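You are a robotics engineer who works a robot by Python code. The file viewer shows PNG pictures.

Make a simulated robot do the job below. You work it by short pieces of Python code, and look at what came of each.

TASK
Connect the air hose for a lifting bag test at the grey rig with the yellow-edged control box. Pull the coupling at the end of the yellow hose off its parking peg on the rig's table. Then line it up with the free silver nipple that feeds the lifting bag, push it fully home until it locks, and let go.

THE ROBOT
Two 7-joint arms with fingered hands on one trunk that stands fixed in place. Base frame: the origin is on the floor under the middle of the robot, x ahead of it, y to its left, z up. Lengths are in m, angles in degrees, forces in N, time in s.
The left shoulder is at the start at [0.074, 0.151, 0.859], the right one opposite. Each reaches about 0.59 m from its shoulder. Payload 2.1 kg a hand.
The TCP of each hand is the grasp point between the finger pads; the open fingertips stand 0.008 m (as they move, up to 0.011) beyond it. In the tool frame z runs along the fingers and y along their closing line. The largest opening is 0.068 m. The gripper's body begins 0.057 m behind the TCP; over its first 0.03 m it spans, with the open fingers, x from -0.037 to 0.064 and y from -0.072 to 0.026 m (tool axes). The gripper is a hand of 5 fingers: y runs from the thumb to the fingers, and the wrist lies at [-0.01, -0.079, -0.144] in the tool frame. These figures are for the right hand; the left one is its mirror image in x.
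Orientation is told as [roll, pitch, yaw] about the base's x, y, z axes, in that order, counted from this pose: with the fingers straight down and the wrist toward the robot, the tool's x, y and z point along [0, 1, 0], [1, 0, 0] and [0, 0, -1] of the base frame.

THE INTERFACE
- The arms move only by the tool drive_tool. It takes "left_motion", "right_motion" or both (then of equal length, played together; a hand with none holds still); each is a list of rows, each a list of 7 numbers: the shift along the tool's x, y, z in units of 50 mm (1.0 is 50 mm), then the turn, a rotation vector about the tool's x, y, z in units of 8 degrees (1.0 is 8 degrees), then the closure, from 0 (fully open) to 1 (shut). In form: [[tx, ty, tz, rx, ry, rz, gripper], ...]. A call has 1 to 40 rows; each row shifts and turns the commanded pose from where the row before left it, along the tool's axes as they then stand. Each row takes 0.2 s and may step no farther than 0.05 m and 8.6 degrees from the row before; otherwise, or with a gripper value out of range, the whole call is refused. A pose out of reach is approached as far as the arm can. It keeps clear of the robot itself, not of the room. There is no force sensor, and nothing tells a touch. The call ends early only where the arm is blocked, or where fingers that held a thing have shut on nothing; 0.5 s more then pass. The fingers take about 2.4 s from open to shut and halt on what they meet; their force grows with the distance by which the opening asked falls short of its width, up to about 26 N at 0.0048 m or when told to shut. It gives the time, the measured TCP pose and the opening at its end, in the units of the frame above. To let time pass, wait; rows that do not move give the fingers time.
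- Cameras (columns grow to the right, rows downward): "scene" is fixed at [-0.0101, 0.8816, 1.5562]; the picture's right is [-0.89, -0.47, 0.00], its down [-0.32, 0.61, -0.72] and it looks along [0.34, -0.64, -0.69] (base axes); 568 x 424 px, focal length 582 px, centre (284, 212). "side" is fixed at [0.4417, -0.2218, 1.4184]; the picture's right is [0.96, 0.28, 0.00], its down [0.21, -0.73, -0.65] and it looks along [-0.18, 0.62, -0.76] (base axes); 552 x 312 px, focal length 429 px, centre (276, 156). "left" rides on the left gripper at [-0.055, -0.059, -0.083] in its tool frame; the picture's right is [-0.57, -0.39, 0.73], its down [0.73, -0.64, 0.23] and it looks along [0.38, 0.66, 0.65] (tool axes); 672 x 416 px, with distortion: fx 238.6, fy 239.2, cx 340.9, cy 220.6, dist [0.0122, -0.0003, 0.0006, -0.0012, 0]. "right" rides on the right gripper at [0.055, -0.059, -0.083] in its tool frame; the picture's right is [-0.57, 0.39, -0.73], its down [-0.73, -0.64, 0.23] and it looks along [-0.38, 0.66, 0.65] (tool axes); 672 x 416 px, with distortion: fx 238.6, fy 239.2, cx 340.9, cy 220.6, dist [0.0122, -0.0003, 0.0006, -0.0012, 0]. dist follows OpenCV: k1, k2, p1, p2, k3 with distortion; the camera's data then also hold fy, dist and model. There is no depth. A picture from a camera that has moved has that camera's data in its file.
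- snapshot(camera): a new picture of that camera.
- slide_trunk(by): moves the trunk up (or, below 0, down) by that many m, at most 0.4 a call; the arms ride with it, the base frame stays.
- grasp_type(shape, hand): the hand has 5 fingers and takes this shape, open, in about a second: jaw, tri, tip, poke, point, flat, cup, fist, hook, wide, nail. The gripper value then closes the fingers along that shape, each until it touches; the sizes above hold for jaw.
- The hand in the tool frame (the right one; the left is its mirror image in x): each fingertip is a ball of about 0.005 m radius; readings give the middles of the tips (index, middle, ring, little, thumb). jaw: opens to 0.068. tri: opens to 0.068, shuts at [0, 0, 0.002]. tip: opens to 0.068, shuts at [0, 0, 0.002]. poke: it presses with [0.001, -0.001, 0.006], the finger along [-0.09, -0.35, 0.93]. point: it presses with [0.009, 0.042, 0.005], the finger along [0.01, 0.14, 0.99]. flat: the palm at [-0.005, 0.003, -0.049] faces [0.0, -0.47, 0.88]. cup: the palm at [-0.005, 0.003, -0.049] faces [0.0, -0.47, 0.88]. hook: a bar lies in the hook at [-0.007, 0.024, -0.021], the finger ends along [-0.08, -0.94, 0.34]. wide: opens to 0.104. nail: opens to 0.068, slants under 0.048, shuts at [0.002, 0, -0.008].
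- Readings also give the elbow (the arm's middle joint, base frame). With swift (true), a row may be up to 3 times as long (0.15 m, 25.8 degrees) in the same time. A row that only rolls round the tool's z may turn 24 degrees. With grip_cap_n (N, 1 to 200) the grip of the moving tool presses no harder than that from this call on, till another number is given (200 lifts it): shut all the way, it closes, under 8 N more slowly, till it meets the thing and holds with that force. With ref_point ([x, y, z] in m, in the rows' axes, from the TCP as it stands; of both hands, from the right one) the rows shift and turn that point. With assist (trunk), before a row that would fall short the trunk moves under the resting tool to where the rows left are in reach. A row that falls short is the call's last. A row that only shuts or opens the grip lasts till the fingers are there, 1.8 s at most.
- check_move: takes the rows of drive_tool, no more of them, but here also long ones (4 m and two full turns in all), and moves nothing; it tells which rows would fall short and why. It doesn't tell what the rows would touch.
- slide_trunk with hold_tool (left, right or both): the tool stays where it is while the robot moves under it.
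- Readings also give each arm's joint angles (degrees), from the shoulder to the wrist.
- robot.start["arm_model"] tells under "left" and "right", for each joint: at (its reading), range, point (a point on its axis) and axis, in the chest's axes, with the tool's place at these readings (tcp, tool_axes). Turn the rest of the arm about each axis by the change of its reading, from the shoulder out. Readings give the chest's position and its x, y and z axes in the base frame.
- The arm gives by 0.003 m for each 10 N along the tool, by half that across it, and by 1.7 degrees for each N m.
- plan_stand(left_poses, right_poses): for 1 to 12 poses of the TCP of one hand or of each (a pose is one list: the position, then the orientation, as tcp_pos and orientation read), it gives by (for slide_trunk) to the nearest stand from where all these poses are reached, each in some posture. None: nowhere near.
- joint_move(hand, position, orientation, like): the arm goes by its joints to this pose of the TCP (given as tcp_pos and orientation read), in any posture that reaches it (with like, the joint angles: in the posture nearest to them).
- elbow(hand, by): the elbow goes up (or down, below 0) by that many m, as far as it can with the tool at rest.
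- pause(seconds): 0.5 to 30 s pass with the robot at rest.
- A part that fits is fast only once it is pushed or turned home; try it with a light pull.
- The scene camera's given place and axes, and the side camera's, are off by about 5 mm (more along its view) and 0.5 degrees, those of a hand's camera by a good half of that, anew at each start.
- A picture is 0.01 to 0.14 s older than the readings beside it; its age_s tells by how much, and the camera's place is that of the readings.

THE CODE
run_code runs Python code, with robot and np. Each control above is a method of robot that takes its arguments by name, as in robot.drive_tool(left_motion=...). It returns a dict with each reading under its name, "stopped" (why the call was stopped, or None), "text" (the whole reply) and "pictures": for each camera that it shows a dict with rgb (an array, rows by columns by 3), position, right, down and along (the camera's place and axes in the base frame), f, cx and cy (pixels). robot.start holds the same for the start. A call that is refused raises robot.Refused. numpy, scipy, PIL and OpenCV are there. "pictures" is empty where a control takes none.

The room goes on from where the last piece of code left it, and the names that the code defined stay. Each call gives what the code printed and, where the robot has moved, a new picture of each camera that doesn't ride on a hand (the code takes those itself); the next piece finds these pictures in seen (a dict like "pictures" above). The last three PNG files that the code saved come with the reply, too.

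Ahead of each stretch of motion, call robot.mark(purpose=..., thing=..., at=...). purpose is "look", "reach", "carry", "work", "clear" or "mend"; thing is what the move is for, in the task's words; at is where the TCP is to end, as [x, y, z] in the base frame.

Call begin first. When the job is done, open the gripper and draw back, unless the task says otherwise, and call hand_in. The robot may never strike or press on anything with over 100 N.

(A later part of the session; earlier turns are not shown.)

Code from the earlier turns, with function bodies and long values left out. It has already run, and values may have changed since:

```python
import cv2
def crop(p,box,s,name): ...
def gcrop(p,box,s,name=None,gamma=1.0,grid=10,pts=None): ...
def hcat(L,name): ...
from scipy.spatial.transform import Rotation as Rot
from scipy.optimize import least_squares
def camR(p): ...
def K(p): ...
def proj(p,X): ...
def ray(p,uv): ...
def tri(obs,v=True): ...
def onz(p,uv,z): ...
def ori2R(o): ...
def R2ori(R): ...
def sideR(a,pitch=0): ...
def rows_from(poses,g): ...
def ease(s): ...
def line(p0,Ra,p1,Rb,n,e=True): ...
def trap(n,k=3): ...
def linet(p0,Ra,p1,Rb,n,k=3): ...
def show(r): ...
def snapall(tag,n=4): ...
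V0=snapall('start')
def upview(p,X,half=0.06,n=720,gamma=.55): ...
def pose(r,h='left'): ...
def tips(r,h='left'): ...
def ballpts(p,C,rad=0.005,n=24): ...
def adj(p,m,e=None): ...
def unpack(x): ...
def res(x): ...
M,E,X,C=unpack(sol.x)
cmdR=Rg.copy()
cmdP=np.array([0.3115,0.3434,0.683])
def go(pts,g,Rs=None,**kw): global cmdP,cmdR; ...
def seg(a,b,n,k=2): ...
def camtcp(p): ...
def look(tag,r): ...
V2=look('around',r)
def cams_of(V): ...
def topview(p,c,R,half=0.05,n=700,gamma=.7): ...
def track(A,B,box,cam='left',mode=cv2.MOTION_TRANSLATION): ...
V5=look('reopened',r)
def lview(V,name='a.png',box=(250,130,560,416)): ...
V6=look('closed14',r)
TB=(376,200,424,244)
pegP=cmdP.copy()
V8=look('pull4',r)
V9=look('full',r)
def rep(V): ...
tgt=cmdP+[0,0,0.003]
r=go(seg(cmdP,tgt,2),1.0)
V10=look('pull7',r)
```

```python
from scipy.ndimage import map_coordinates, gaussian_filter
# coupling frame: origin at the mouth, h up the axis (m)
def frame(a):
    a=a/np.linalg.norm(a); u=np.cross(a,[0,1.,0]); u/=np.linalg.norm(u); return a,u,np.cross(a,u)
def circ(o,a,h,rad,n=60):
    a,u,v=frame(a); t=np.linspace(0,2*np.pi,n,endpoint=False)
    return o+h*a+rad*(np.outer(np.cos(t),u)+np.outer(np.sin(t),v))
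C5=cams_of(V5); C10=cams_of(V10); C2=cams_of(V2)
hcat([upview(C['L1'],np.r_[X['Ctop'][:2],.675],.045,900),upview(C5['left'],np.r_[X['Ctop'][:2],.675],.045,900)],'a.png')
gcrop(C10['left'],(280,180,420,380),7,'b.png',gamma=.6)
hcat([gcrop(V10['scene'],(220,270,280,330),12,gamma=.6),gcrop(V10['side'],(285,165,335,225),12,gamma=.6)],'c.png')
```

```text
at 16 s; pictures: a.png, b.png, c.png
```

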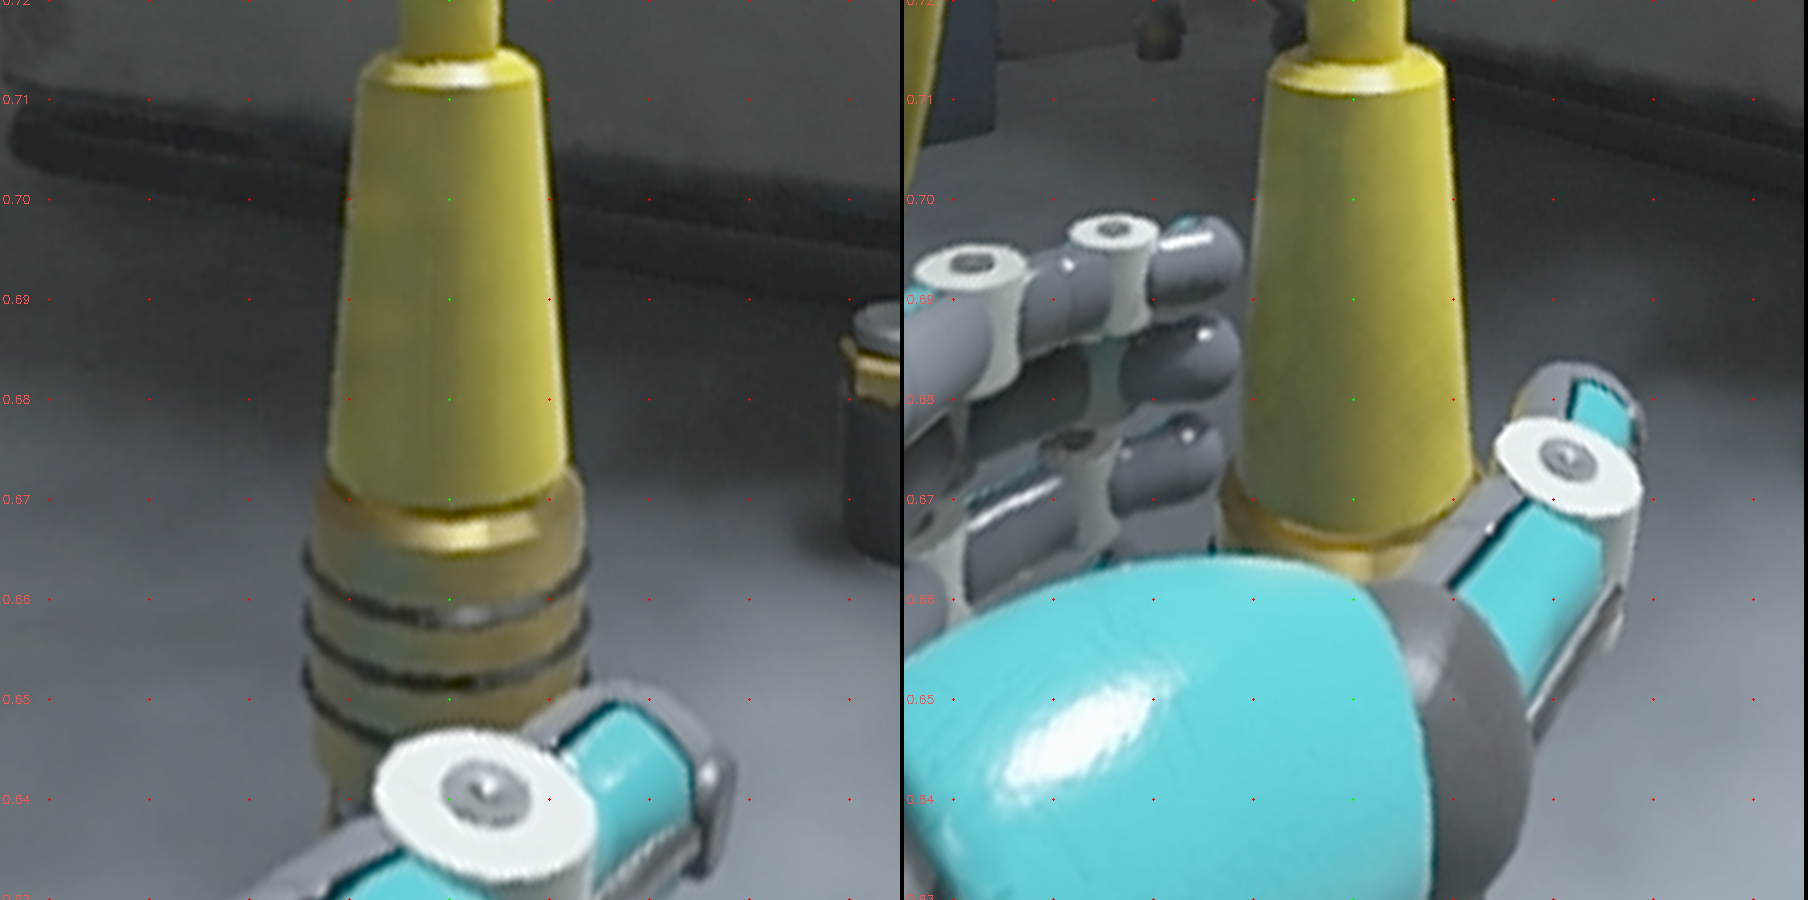

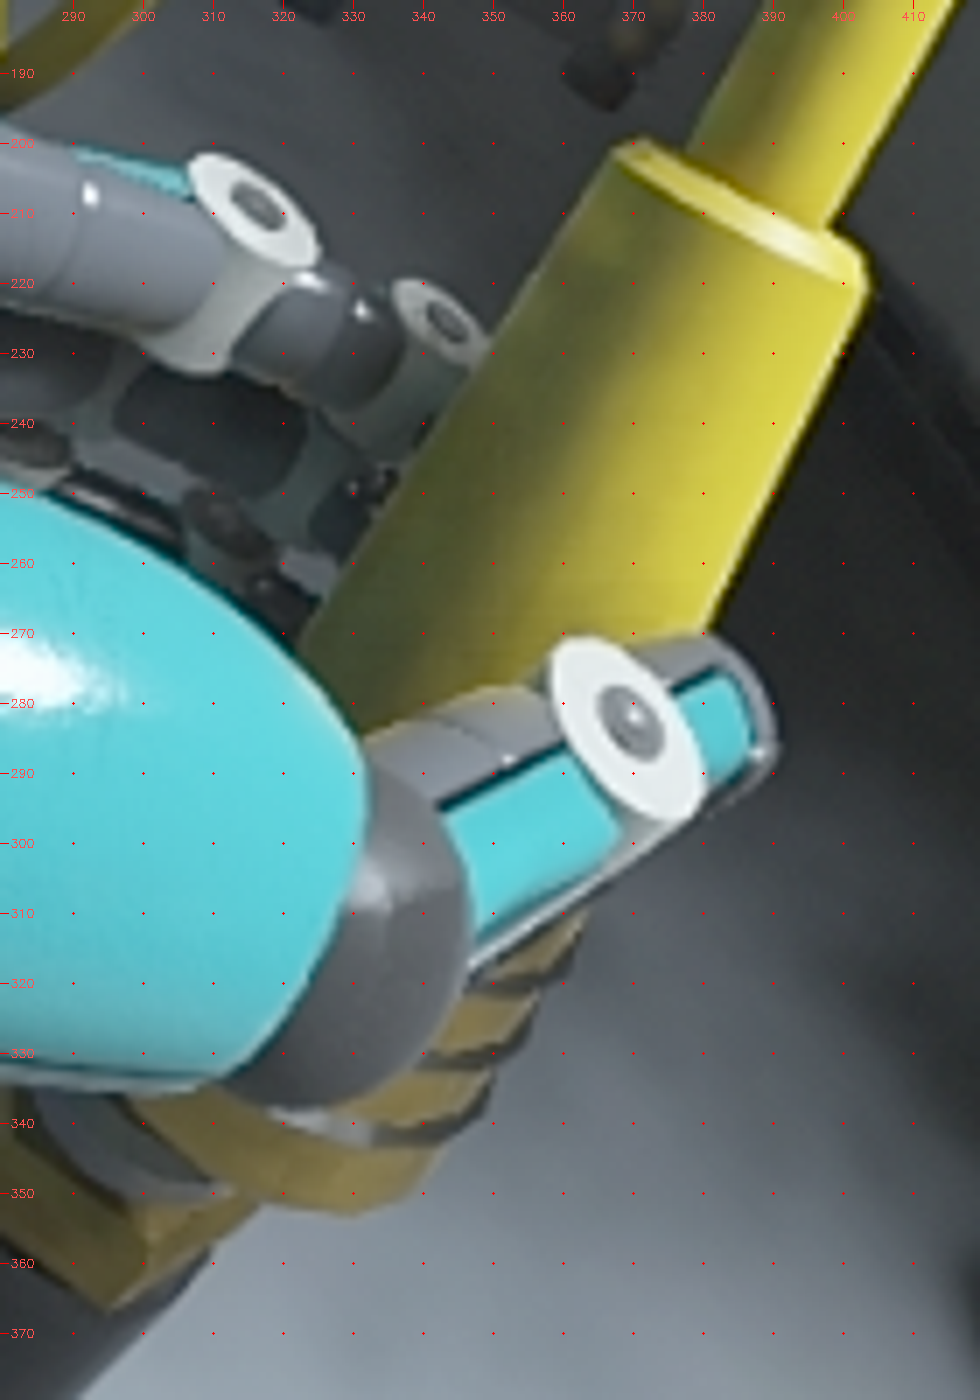

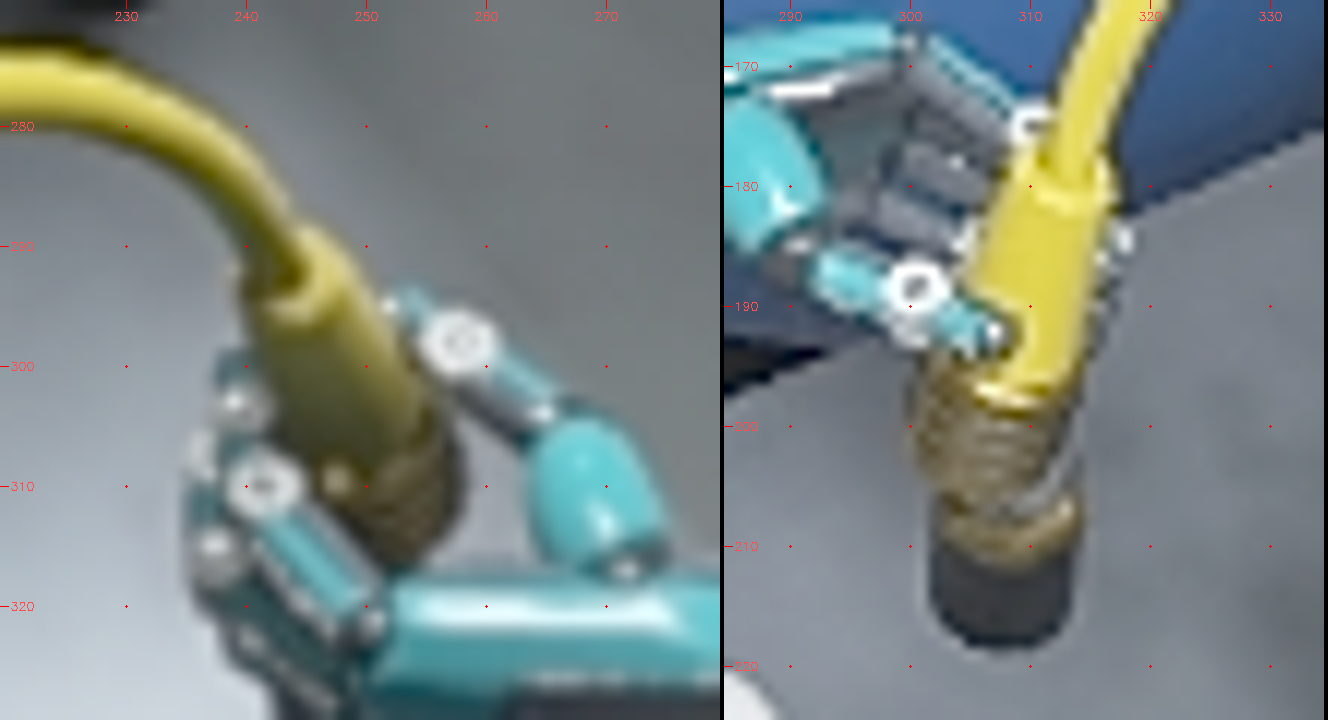

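```python
def gray(p): return cv2.cvtColor(p['rgb'],cv2.COLOR_RGB2GRAY).astype(float)
def yel(p):
    a=p['rgb'].astype(float); return (a[...,0]+a[...,1])/2-a[...,2]
def sil_line(p,o,a,h0,r0,h1,r1,side,n=20):
    # silhouette generator of a cone between (h0,r0),(h1,r1), mm
    a=a/np.linalg.norm(a); c=(p['position']-o)*1e3; hc=c@a; w=c-hc*a; D=np.linalg.norm(w); w/=D; u=np.cross(a,w)
    k=(r1-r0)/(h1-h0); cs=(r0+k*(hc-h0))/D; e=cs*w+side*np.sqrt(1-cs*cs)*u
    h=np.linspace(h0,h1,n); return o+(np.outer(h,a)+np.outer(r0+k*(h-h0),e))*1e-3
def arc(p,o,a,h,rad,t0,t1,n=15):
    # angle 0 faces the camera, + to the right when the axis is up
    a=a/np.linalg.norm(a); c=(p['position']-o); w=c-(c@a)*a; w/=np.linalg.norm(w); u=np.cross(a,w)
    t=np.radians(np.linspace(t0,t1,n)); return o+(h*a+rad*(np.outer(np.cos(t),w)+np.outer(np.sin(t),u)))*1e-3
G=dict(rb=12.0,rt=8.85,ht=70.5,H=72.0,rtt=7.5,rs=13.5,hr=np.array([10.,16,22]),rr=14.0,hc=1.5)
def curves(p,o,a,G=G):
    rr=lambda h:G['rb']+(G['rt']-G['rb'])*(h-30)/(G['ht']-30)
    c={'bL':sil_line(p,o,a,33,rr(33),69,rr(69),-1,30),'bR':sil_line(p,o,a,33,rr(33),69,rr(69),1,30),
     'sL':sil_line(p,o,a,2.5,G['rs'],7,G['rs'],-1,5),'sR':sil_line(p,o,a,2.5,G['rs'],7,G['rs'],1,5),
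     'rim':arc(p,o,a,G['ht'],G['rt'],-70,70,20),'tL':arc(p,o,a,G['H'],G['rtt'],-125,-100,4),'tR':arc(p,o,a,G['H'],G['rtt'],100,125,4),
     'bb':arc(p,o,a,30.5,G['rb'],-75,75,20),'mouth':arc(p,o,a,G['hc'],G['rs'],-80,80,30)}
    for i in range(3): c['rib%d'%i]=arc(p,o,a,G['hr'][i],G['rr'],-75,75,24)
    return c
def allpts(p,o,a): return proj(p,np.vstack(list(curves(p,o,a).values())))
def ax(t): return np.array([t[0],t[1],1.])/np.linalg.norm([t[0],t[1],1.])
def dist_to(P2,q):
    A=P2[:-1];B=P2[1:];d=B-A; t=((q-A)*d).sum(1)/(d*d).sum(1); tc=np.clip(t,0,1)
    i=np.argmin(np.linalg.norm(A+d*tc[:,None]-q,axis=1)); n=np.array([-d[i,1],d[i,0]])/np.linalg.norm(d[i]); return (q-A[i])@n
man={'bL':[(364,206),(356,218.3),(340,243.6),(326,265.8)],'bR':[(401,226.7),(391,248),(382.5,266.3)],'mouth':[(305,343.5),(315,350),(328,353.2)],'sR':[(340.5,346.5)],'rib0':[(328,341.3),(340,341.7)],'rib1':[(345,331.3)],'rib2':[(352,320)],'rim':[(380,210.8),(392,217)]}
def res(x):
    o=x[:3]*1e-3;a=ax(x[3:]); p=C10['left']; c=curves(p,o,a); out=[]
    for k,L_ in man.items():
        P2=proj(p,c[k]); out+=[dist_to(P2,np.array(q)) for q in L_]
    out+=list(.5*(proj(C10['scene'],o+a*.072)[0]-(243.8,292)))+list(.5*(proj(C10['side'],o+a*.072)[0]-(312.7,178.5)))
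    return out
s=least_squares(res,[355,300,650,.1,.1]); o10=s.x[:3]*1e-3;a10=ax(s.x[3:]); print(s.x,np.round(s.fun,1))
p,R=camtcp(V10['left']); print('in hand',R.T@(o10-p)*1e3,R.T@a10,np.degrees(np.arccos(a10[2])))
gcrop(C10['left'],(280,180,420,380),7,'b.png',gamma=.6,grid=0,pts=allpts(C10['left'],o10,a10))
hcat([gcrop(V10['scene'],(220,270,280,330),12,gamma=.6,pts=allpts(C10['scene'],o10,a10)[::2]),gcrop(V10['side'],(285,165,335,225),12,gamma=.6,pts=allpts(C10['side'],o10,a10)[::2])],'c.png')
oP=np.array([.3605,.3046,.6428]);aP=np.array([0,0,1.])
gcrop(C['L1'],(325,230,495,390),7,'a.png',gamma=.55,grid=0,pts=allpts(C['L1'],oP,aP))
```

```text
[3.58870872e+02 2.97814689e+02 6.52573441e+02 4.31926964e-02
 1.99129212e-01] [ 0.1 -0.1 -0.1 -0.  -0.4 -0.   0.4 -0.7 -0.7 -0.3 -0.6  1.5  1.   0.3
 -0.8 -0.1 -0.1  0.2  0.  -0.3  0. ]
in hand [39.43521438 -7.67816828  1.98924868] [-0.97963529  0.18962676 -0.06624972] 11.516916615528716
at 16 s; pictures: b.png, c.png, a.png
```

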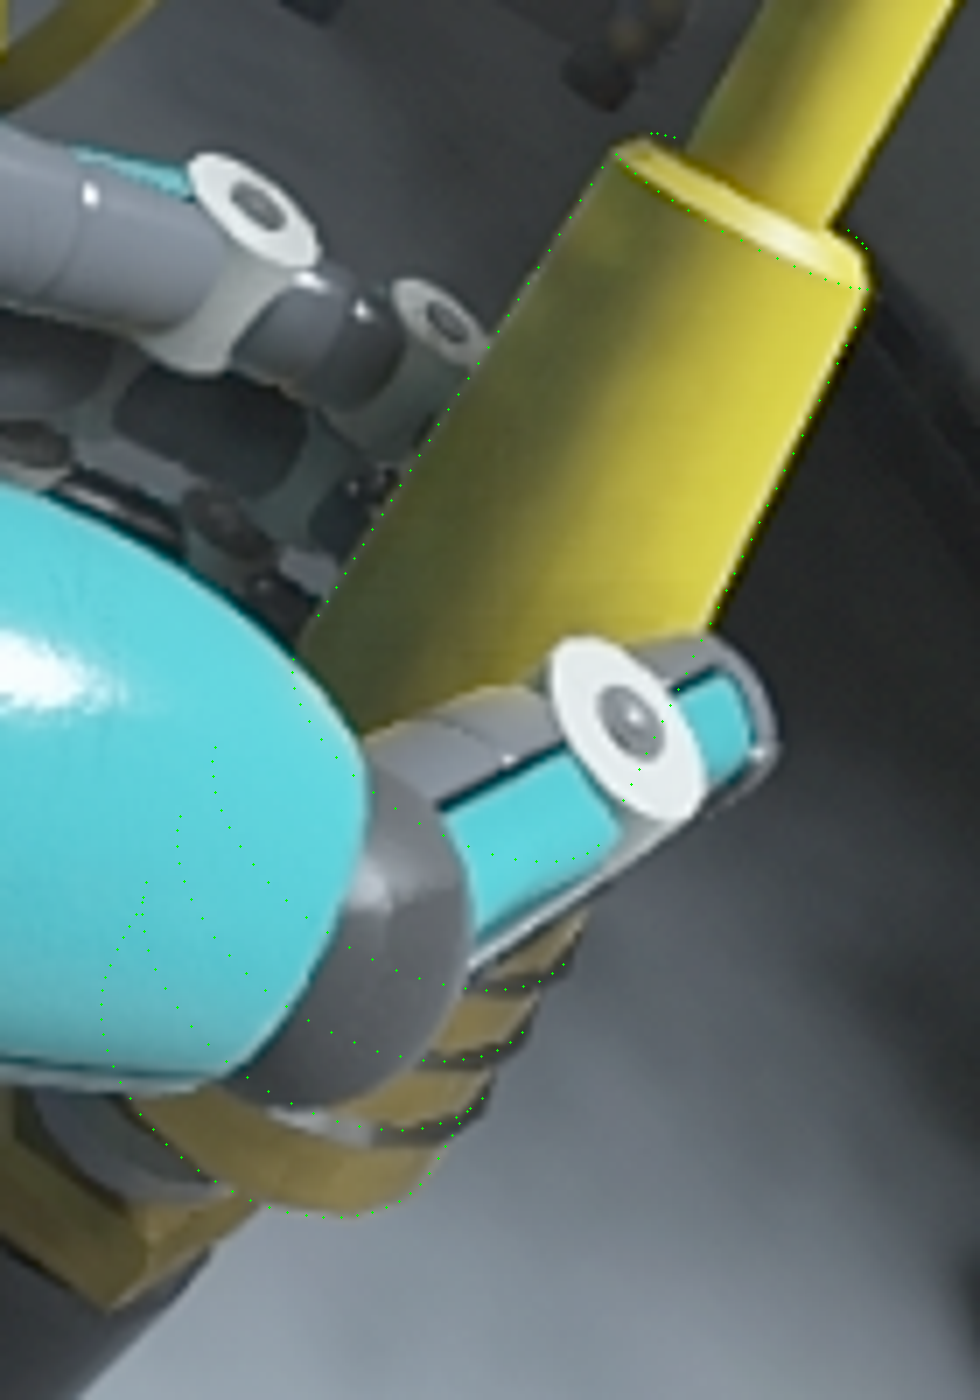

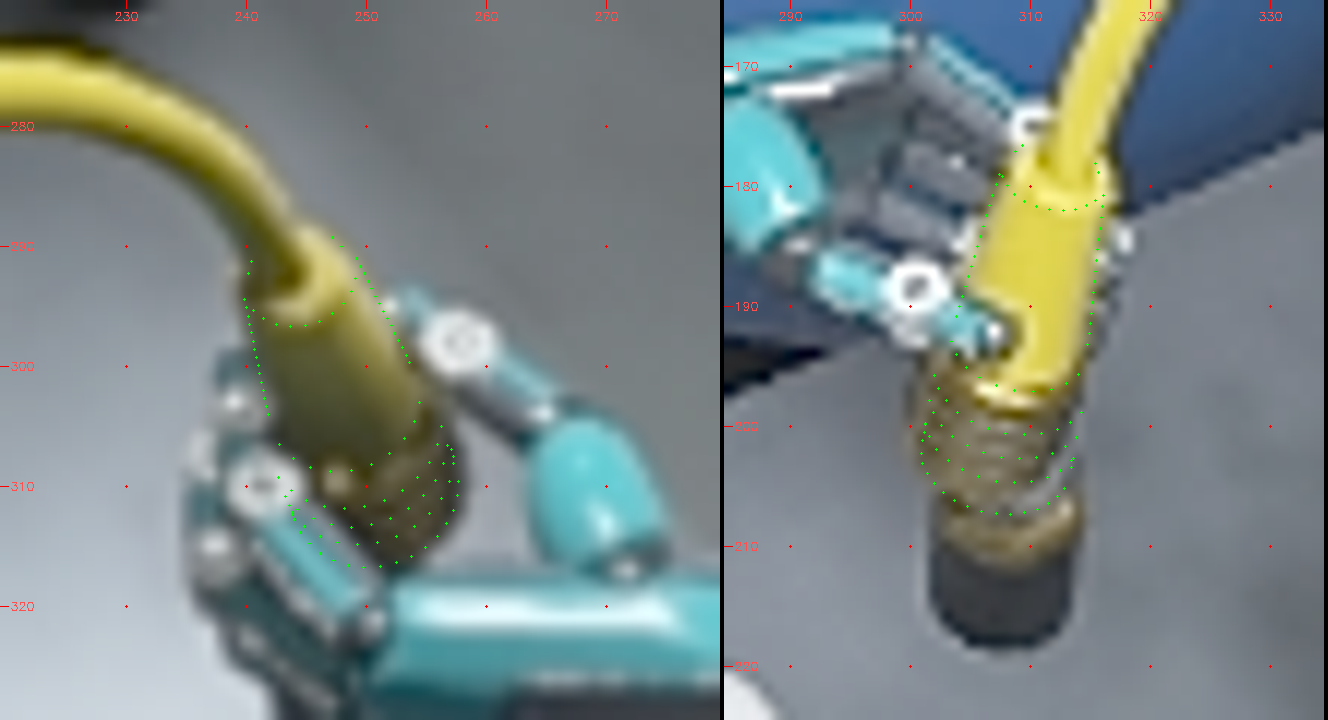

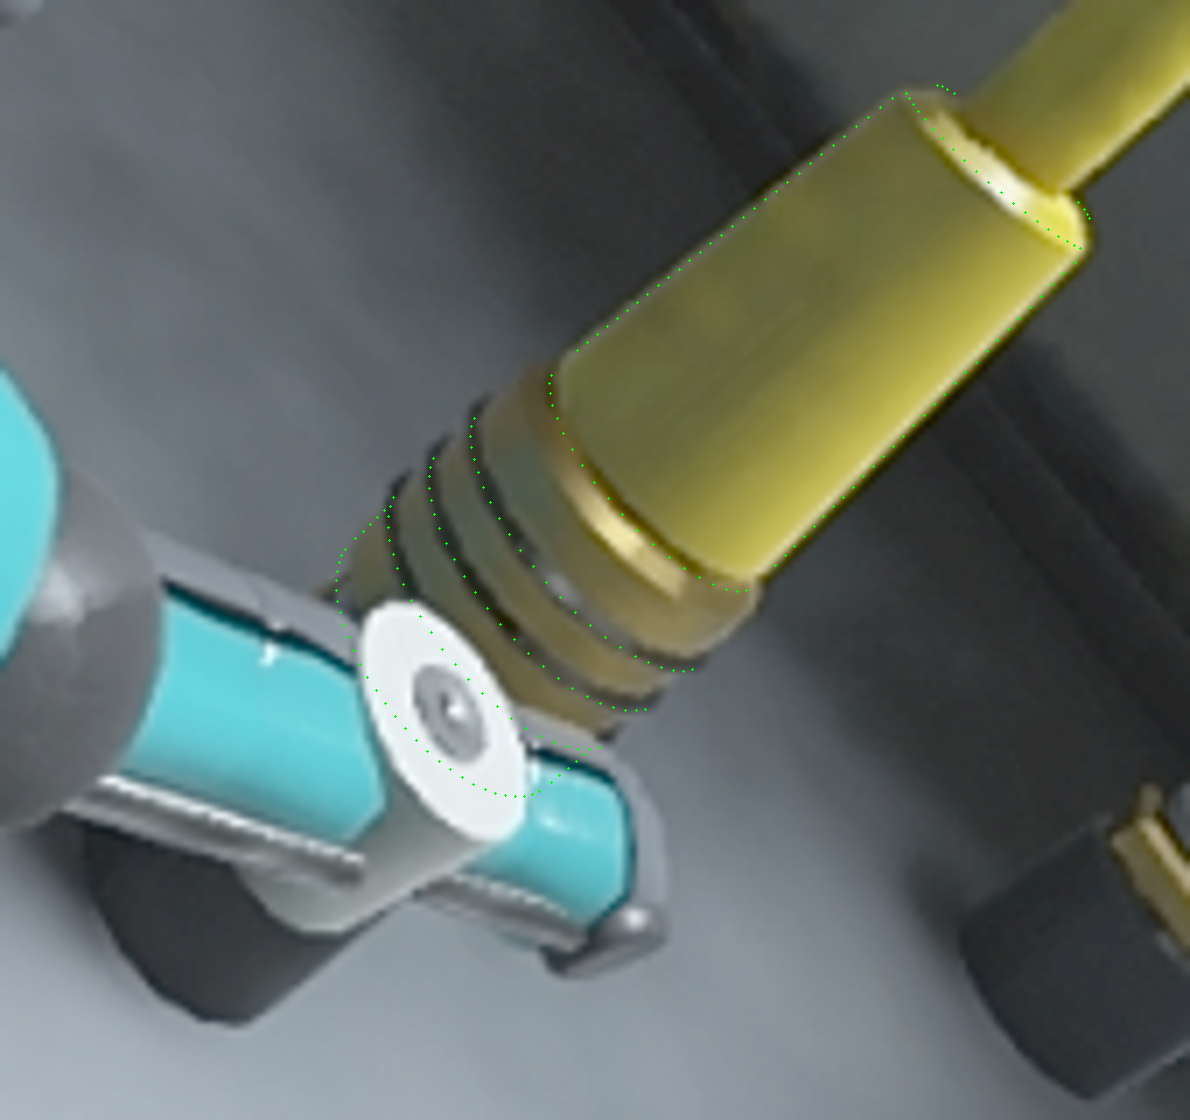

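```python
def upright(R,a):
    v=np.cross(a,[0,0,1.]); s=np.linalg.norm(v); return Rot.from_rotvec(v/s*np.arcsin(s)).as_matrix()@R
oh=cmdR.T@(o10-cmdP); ah=cmdR.T@a10
R2=upright(cmdR,a10)
N=np.array([0.4814,0.1855,0.6431])
tgt=N+[0,0,0.018]-R2@oh
print(tgt,R2ori(R2))
us=trap(13,3)[1:]
b=[cmdP,cmdP+[0.005,-0.005,0.035],tgt+[-0.015,0.015,0.02],tgt]
pts=[(1-u)**3*b[0]+3*u*(1-u)**2*b[1]+3*u*u*(1-u)*b[2]+u**3*b[3] for u in us]
rv=Rot.from_matrix(cmdR.T@R2).as_rotvec(); Rs=[cmdR@Rot.from_rotvec(rv*u).as_matrix() for u in us]
c=robot.check_move(left_motion=rows_from([(cmdP,cmdR)]+list(zip(pts,Rs))+[(tgt-[0,0,.03],R2)],1.0)); print(c['text'])
if 'every row' in c['text']:
    robot.mark(purpose='carry',thing='coupling, to the free silver nipple',at=(tgt-[0,0,.018]).tolist())
    r=go(pts,1.0,Rs)
    V11=look('over',r); C11=cams_of(V11)
    p,R=camtcp(V11['left']); pp,RR=camtcp(V10['left']); o=p+R@RR.T@(o10-pp); a=R@RR.T@a10; print(o,a)
    gcrop(C11['left'],(240,180,420,410),6,'a.png',gamma=.6,grid=0,pts=allpts(C11['left'],o,a))
    hcat([gcrop(V11['scene'],(200,200,260,280),10,gamma=.6,pts=allpts(C11['scene'],o,a)[::2]),gcrop(V11['side'],(330,215,390,295),10,gamma=.6,pts=allpts(C11['side'],o,a)[::2])],'b.png')
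    gcrop(V11['right'],(20,70,150,190),8,'c.png',gamma=.6,pts=allpts(C11['right'],o,a)[::2])
```

```text
[0.4814721  0.18484599 0.70018903] [-86.05895354 -10.83018942  57.6262678 ]
every row is in reach
left fingertips at the last pose, as now bent (base frame): [[0.491, 0.192, 0.676], [0.49, 0.194, 0.664], [0.489, 0.198, 0.653], [0.481, 0.203, 0.645], [0.476, 0.173, 0.672]]
stopped None t 18.5
  left_tcp_pos [0.4825, 0.1838, 0.7011]
  left_orientation [-86.1, -10.6, 57.5]
  left_gripper_width 0.0105
  left_fingertips [[-0.0038, 0.0093, 0.0023], [0.0068, 0.0103, 0.0025], [0.0171, 0.0133, -0.0003], [0.028, 0.0116, -0.0079], [0.0004, -0.0125, 0.0013]]
  left_joint angles [20.0, -1.0, 12.1, 103.7, 25.1, -17.5, 53.3]
  left_elbow [0.1199, 0.1526, 0.6456]
  right_tcp_pos [0.4148, 0.004, 0.9097]
  chest position [0.0593, -0.0004, 0.8648]
  cmd [0.4815 0.1848 0.7002] [-86.1 -10.8  57.6]
  camtcp [0.4819 0.1846 0.6998] [-86.12 -10.55  57.54]
[0.48116117 0.18473491 0.65961669] [0.00369233 0.00548626 1.00001077]
at 19 s; pictures: scene, side, a.png, b.png, c.png
```

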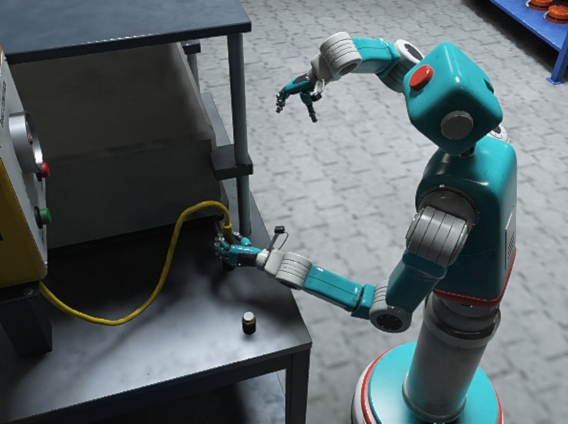

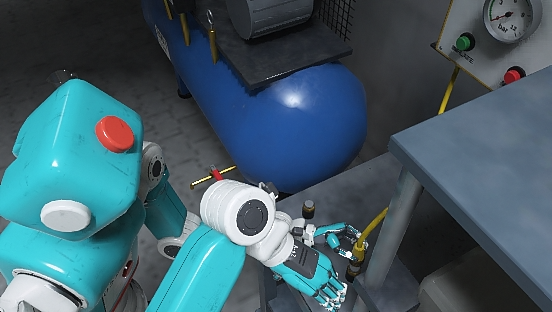

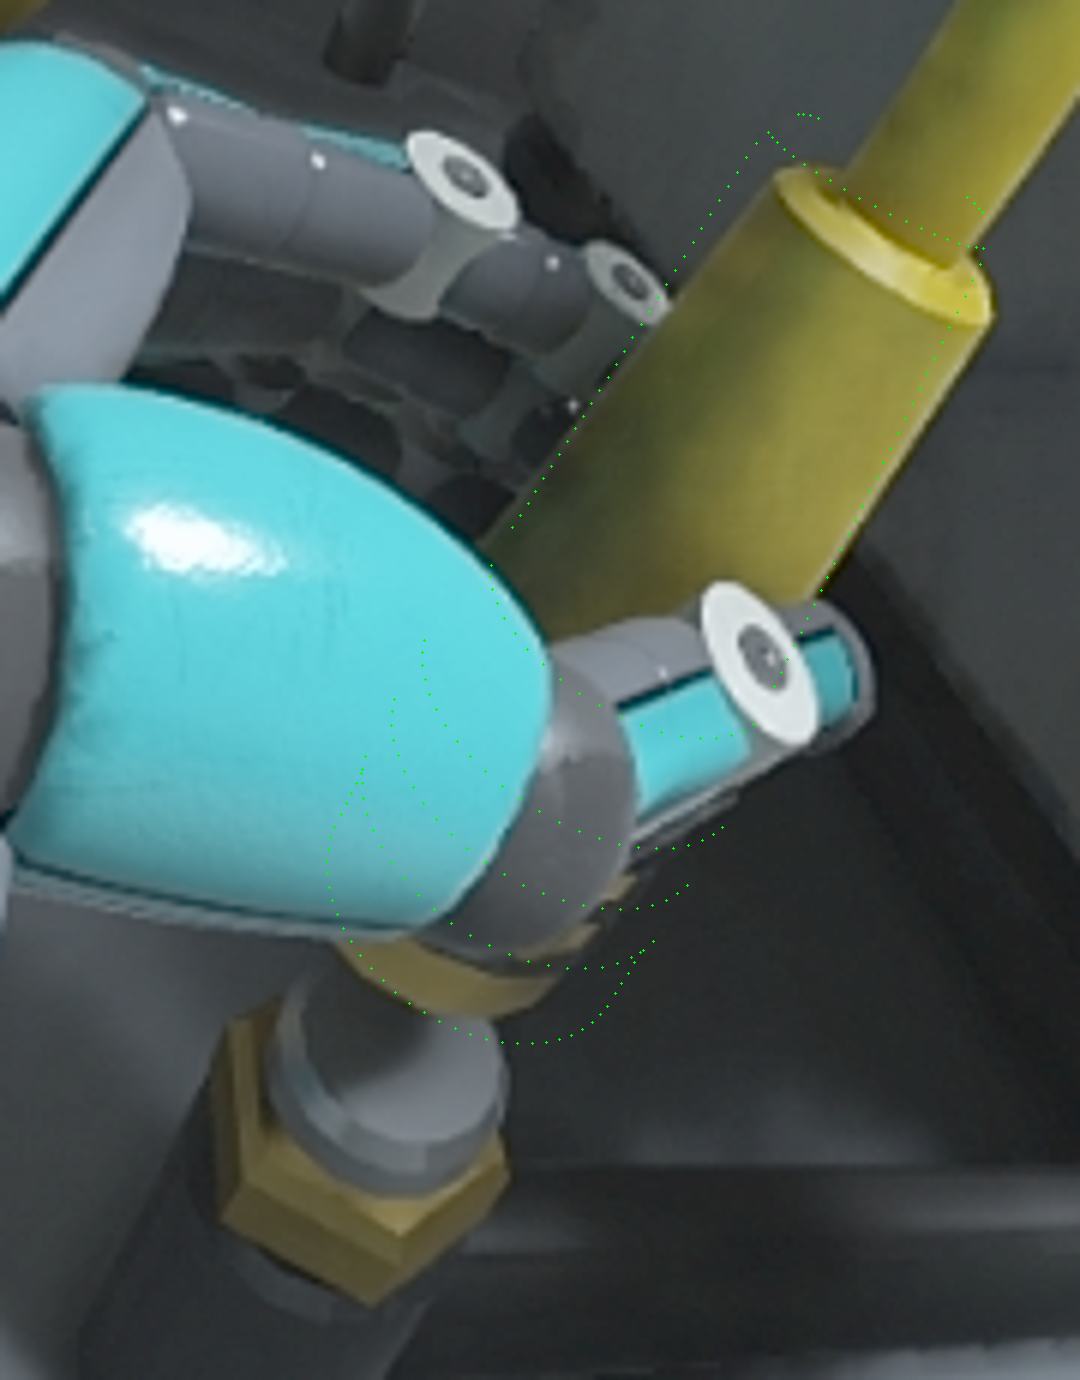

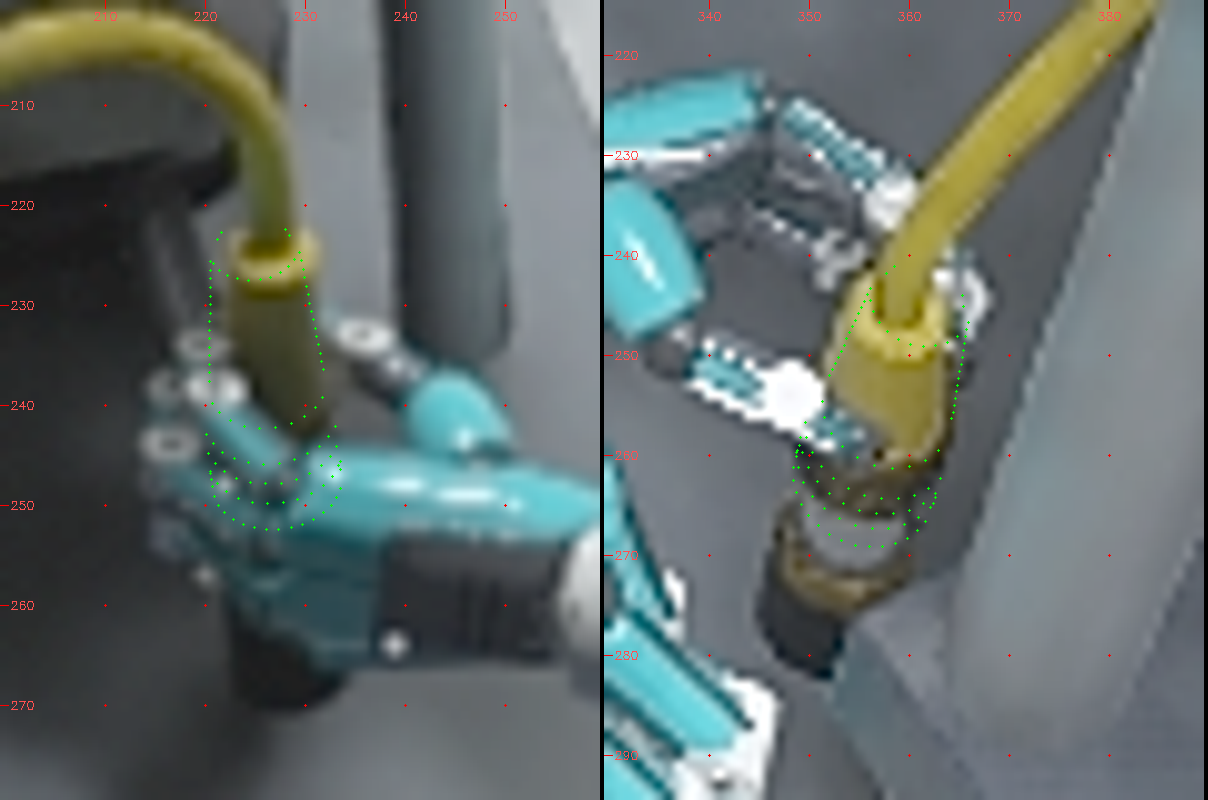

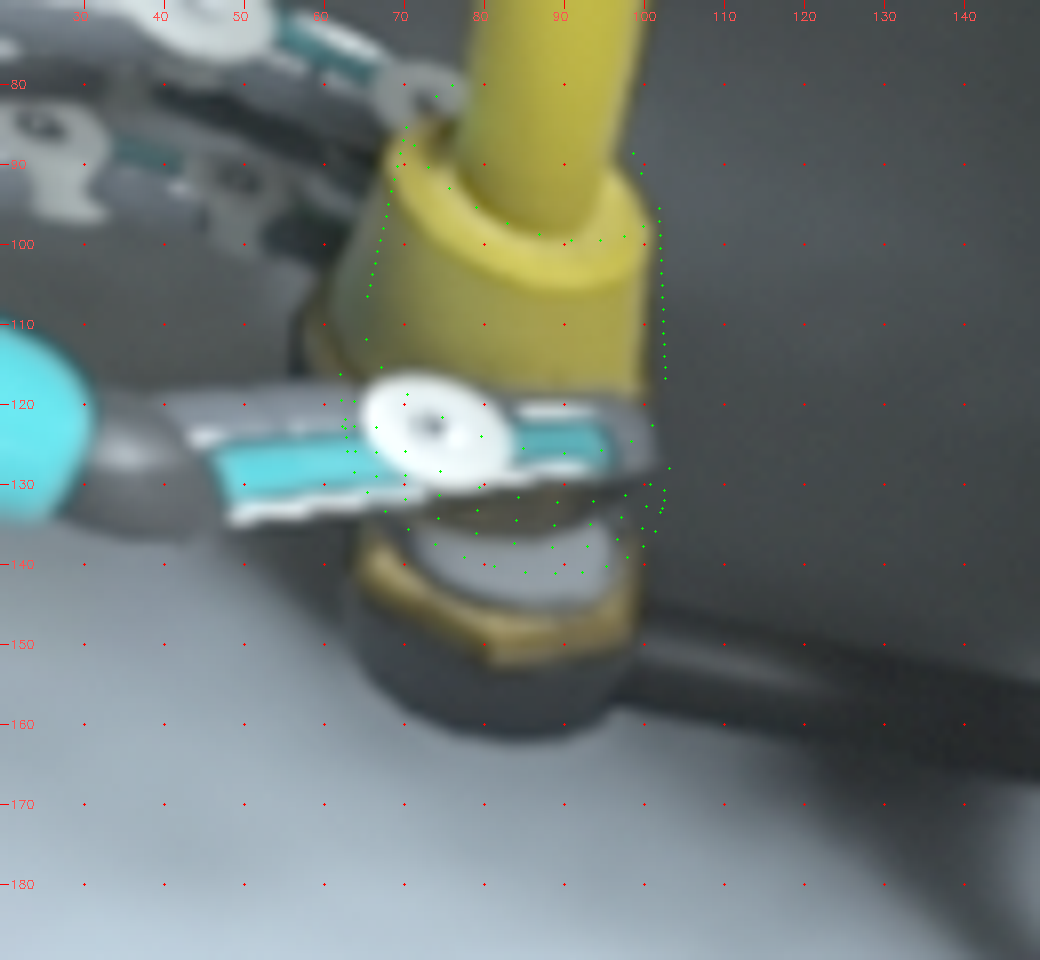

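```python
def px(L_,x0,y0,s): return [((u/s)-0.5+x0,(v/s)-0.5+y0) for u,v in L_]
def fitC(Cc,man,tops,x0):
    def res(x):
        o=x[:3]*1e-3;a=ax(x[3:]); out=[]
        for cam,(w,mm) in man.items():
            p=Cc[cam]; c=curves(p,o,a) if cam=='left' else {}
            c['mouthF']=arc(p,o,a,G['hc'],G['rs'],-180,180,60); c['rimF']=arc(p,o,a,G['ht'],G['rt'],-180,180,60); c['rib2F']=arc(p,o,a,22,14.4,-180,180,60);c['rib0F']=arc(p,o,a,10,14.4,-180,180,60); c['bbF']=arc(p,o,a,30.5,12,-180,180,60)
            for k,L_ in mm.items():
                P2=proj(p,c[k]); out+=[w*dist_to(P2,np.array(q)) for q in L_]
        for cam,(w,uv) in tops.items(): out+=list(w*(proj(Cc[cam],o+a*.072)[0]-uv))
        return out
    s=least_squares(res,x0); print(s.x.round(3),np.round(s.fun,1)); return s.x[:3]*1e-3,ax(s.x[3:])
G['hc']=2.0; G['rs']=13.4
f=lambda L_:px(L_,240,180,6); g=lambda L_:px(L_,20,70,8)
man={'left':(1,{'bL':f([(760,203),(690,287),(590,407),(500,517)]),'bR':f([(975,345),(900,464),(830,577)]),'mouth':f([(350,962),(400,997),(470,1017),(520,1008)]),'sR':f([(549,988)]),'rib0':f([(480,963),(540,970)]),'rim':f([(800,226),(880,287),(950,323)])}),
     'right':(.5,{'rimF':g([(385,165),(440,245),(560,290),(640,262)]),'rib2F':g([(290,335)]),'bbF':g([(328,310)])})}
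o11,a11=fitC(C11,man,{'scene':(.5,(226.8,224.5)),'side':(.5,(358.8,246)),'right':(.3,(84.3,92.6))},[481,185,660,0,0])
p,R=camtcp(V11['left']); print('in hand',R.T@(o11-p)*1e3,R.T@a11,np.degrees(np.arccos(a11[2])),'at grip',R.T@(o11+a11*.04-p)*1e3)
def nipPts(p,N):
    z=np.array([0,0,1.]); return proj(p,np.vstack([N,circ(N,z,0,.0095,30),circ(N,z,-.0015,.011,30),circ(N,z,-.043,.0135,30)]))
gcrop(C11['left'],(240,180,420,416),6,'a.png',gamma=.6,grid=0,pts=np.vstack([allpts(C11['left'],o11,a11),nipPts(C11['left'],N)]))
def ringpts(p,o,a): return proj(p,np.vstack([circ(o,a,.002,.0134,40),circ(o,a,.022,.0144,40),circ(o,a,.0705,.00885,40)]))
hcat([gcrop(V11['scene'],(200,200,260,280),10,gamma=.6,pts=allpts(C11['scene'],o11,a11)[::2]),gcrop(V11['side'],(330,215,390,295),10,gamma=.6,pts=allpts(C11['side'],o11,a11)[::2])],'b.png')
gcrop(V11['right'],(20,70,150,190),8,'c.png',gamma=.6,grid=0,pts=np.vstack([ringpts(C11['right'],o11,a11),nipPts(C11['right'],N)]))
```

```text
[ 4.82856e+02  1.89615e+02  6.57709e+02 -8.20000e-02 -1.09000e-01] [ 1.1  0.6 -0.1 -0.5 -0.6 -0.2  0.3 -0.5 -0.7 -0.4 -0.   0.2  0.5  0.8
  0.4 -0.1  0.   0.4 -0.4 -0.6  0.   1.2  0.9  0.4  0.  -0.3 -0.   0.1
  0.8]
in hand [42.30639534 -3.08465362  0.99213007] [-0.99573702  0.04892499 -0.07845033] 7.771131716498874 at grip [ 2.47691467 -1.12765395 -2.14588295]
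at 19 s; pictures: a.png, b.png, c.png
```

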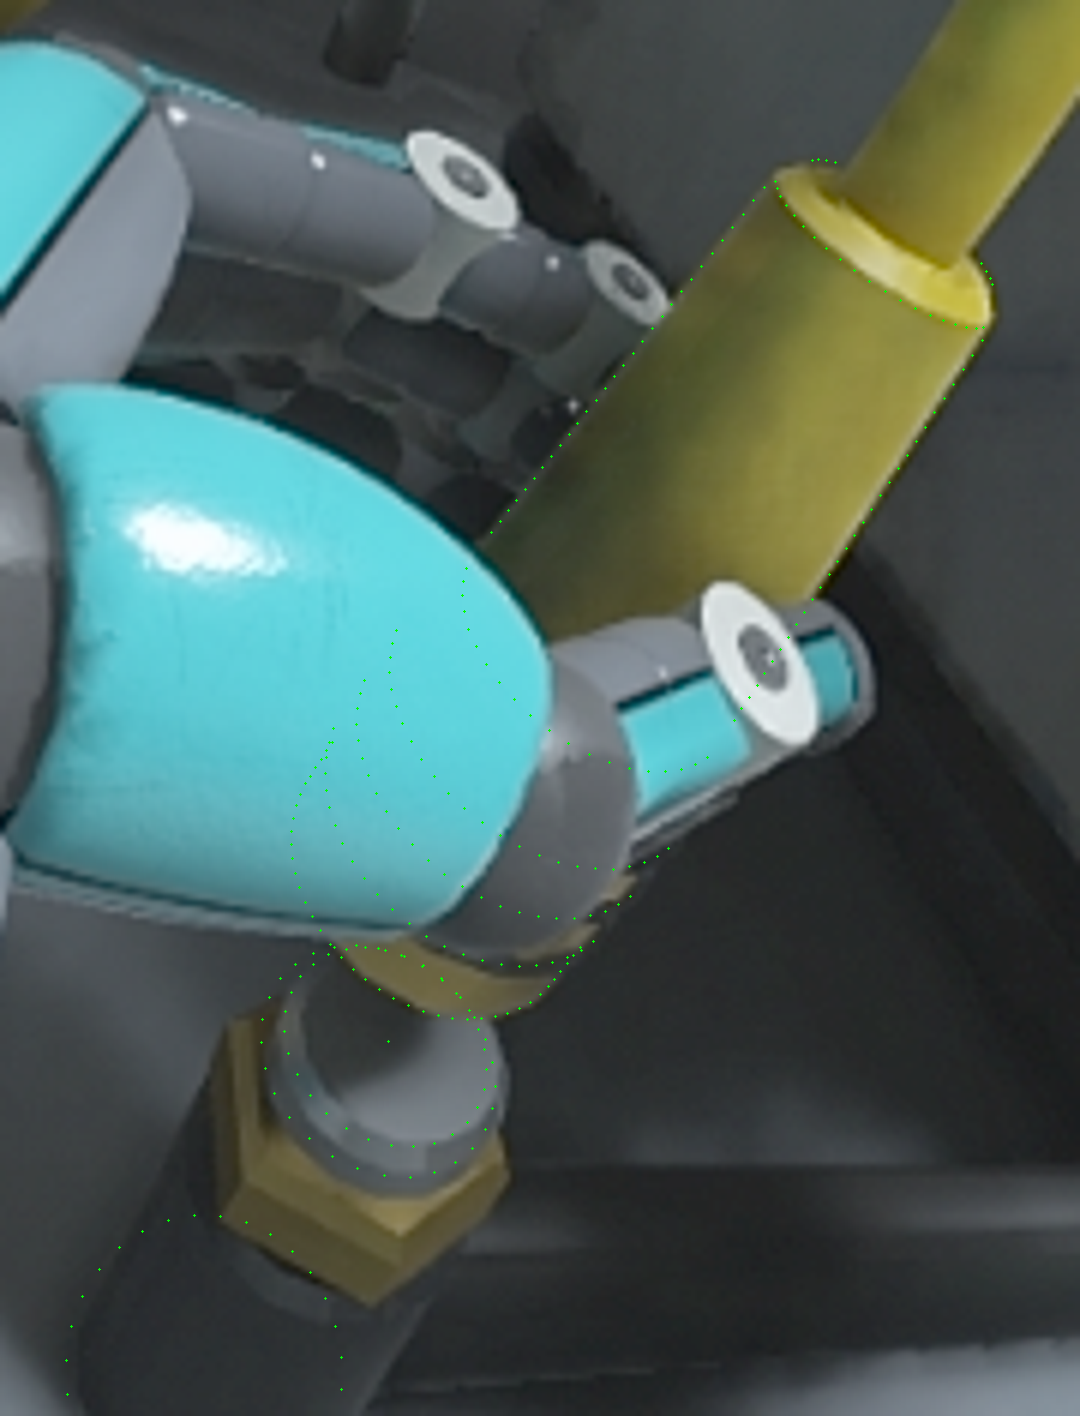

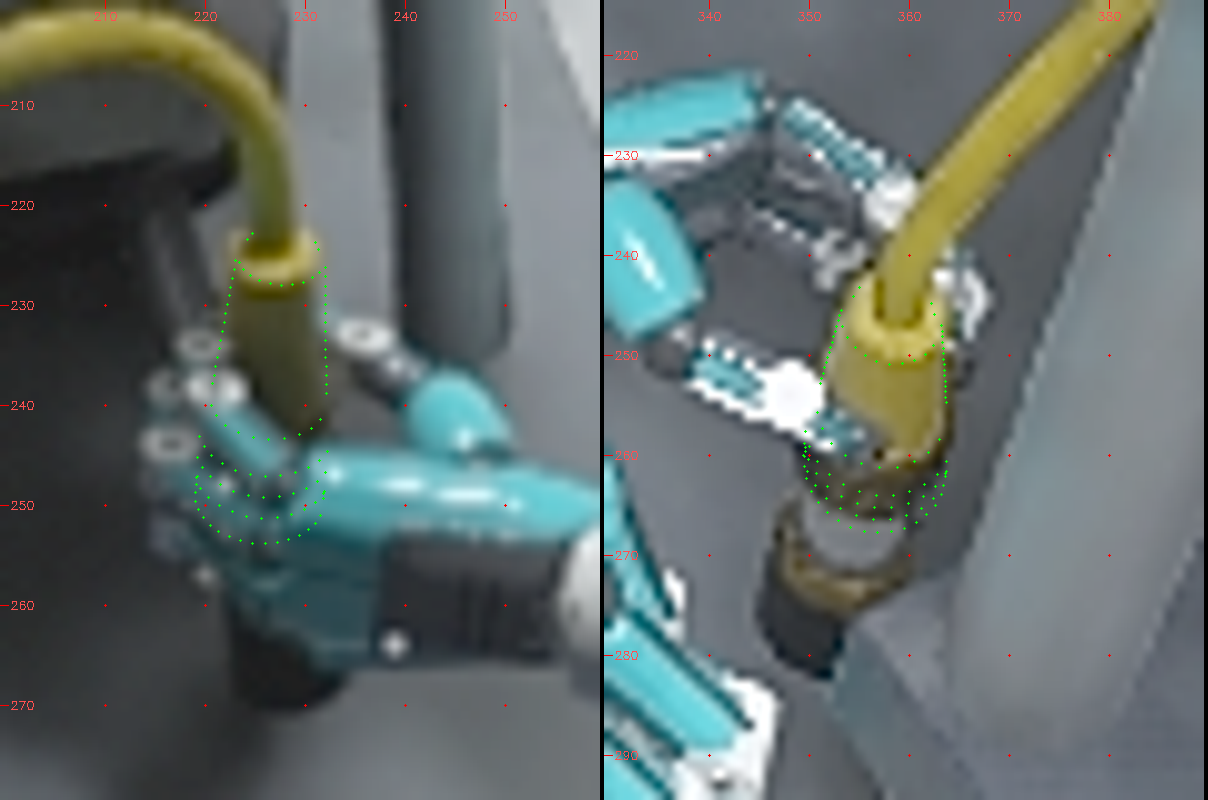

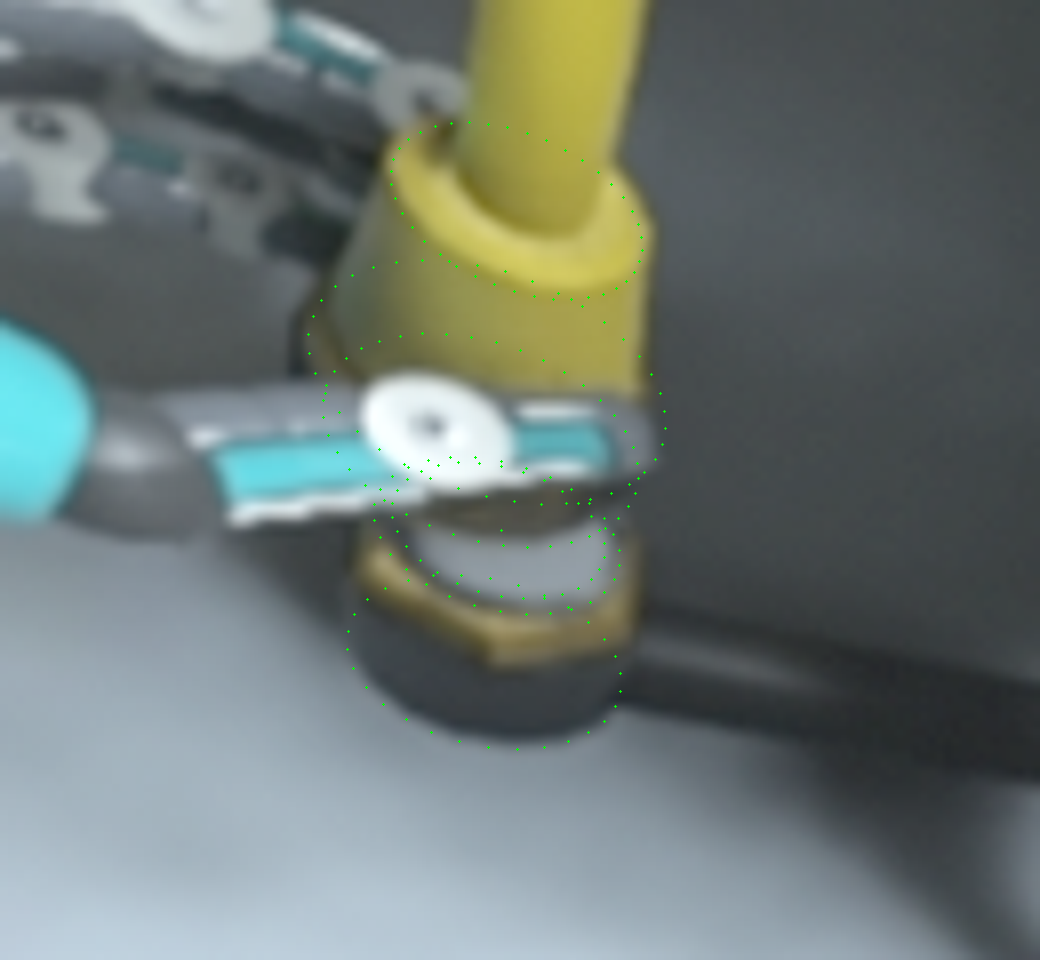

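```python
Z=np.array([0,0,1.])
def shift(p,e): q=dict(p); q['position']=p['position']+np.array(e)*1e-3; return q
def reg_left(p,pts):
    def res(e):
        q=shift(p,e); P2=proj(q,arc(q,N,Z,0,9.5,-180,180,60))
        return [dist_to(P2,np.array(u))/0.4 for u in pts]+list(e/0.8)
    s=least_squares(res,np.zeros(3)); print('left reg',s.x.round(2),np.round(s.fun,1)); return shift(p,s.x)
def reg_right(V):
    d,cc=track(V0,V,(62,143,112,168),'right'); p=adj(V['right'],M['right']); Xr=N-[0,0,.015]; uv=proj(C['R0'],Xr)[0]+d
    s=least_squares(lambda e:list((proj(shift(p,e),Xr)[0]-uv)/.1)+list(e/.8),np.zeros(3)); print('right reg',d,cc,s.x.round(2)); return shift(p,s.x)
C11=cams_of(V11)
C11['left']=reg_left(C11['left'],f([(303,1010),(320,1075),(365,1127),(425,1142),(480,1122),(502,1075)]))
C11['right']=reg_right(V11)
man['right'][1]['rib0F']=g([(500,536),(570,528),(440,524)])
man['side']=(.6,{'rib0F':[(356.5,266.4)]})
o11,a11=fitC(C11,man,{'scene':(.5,(226.8,224.5)),'side':(.5,(358.8,246)),'right':(.3,(84.3,92.6))},[481,185,660,0,0])
print('rel',(o11-N)*1e3,np.degrees(a11[:2]))
gcrop(C11['left'],(240,180,420,416),6,'a.png',gamma=.6,grid=0,pts=np.vstack([allpts(C11['left'],o11,a11),nipPts(C11['left'],N)]))
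hcat([gcrop(V11['scene'],(200,200,260,280),10,gamma=.6,pts=allpts(C11['scene'],o11,a11)[::2]),gcrop(V11['side'],(330,215,390,295),10,gamma=.6,pts=allpts(C11['side'],o11,a11)[::2])],'b.png')
gcrop(V11['right'],(20,70,150,190),8,'c.png',gamma=.6,grid=0,pts=np.vstack([ringpts(C11['right'],o11,a11),nipPts(C11['right'],N)]))
```

```text
left reg [-0.9   0.97 -0.56] [-0.1 -1.1  0.9 -0.2 -0.1 -0.1 -1.1  1.2 -0.7]
right reg [ 0.02 -0.36] 0.988 [-0.41 -0.15 -0.19]
[ 4.82245e+02  1.90611e+02  6.56695e+02 -7.00000e-02 -1.08000e-01] [ 0.7  0.2 -0.4 -0.8 -0.4 -0.1  0.4 -0.4 -0.7 -0.4 -0.1  0.2  0.6  0.8
  0.4 -0.2 -0.1  0.1 -0.2 -0.   0.5  0.6  0.3  0.5  0.1  0.6  0.   0.3
  0.3 -0.2 -0.1 -0.   0.5]
rel [ 0.84479075  5.11054275 13.59506873] [-3.95920847 -6.11810236]
at 19 s; pictures: a.png, b.png, c.png
```

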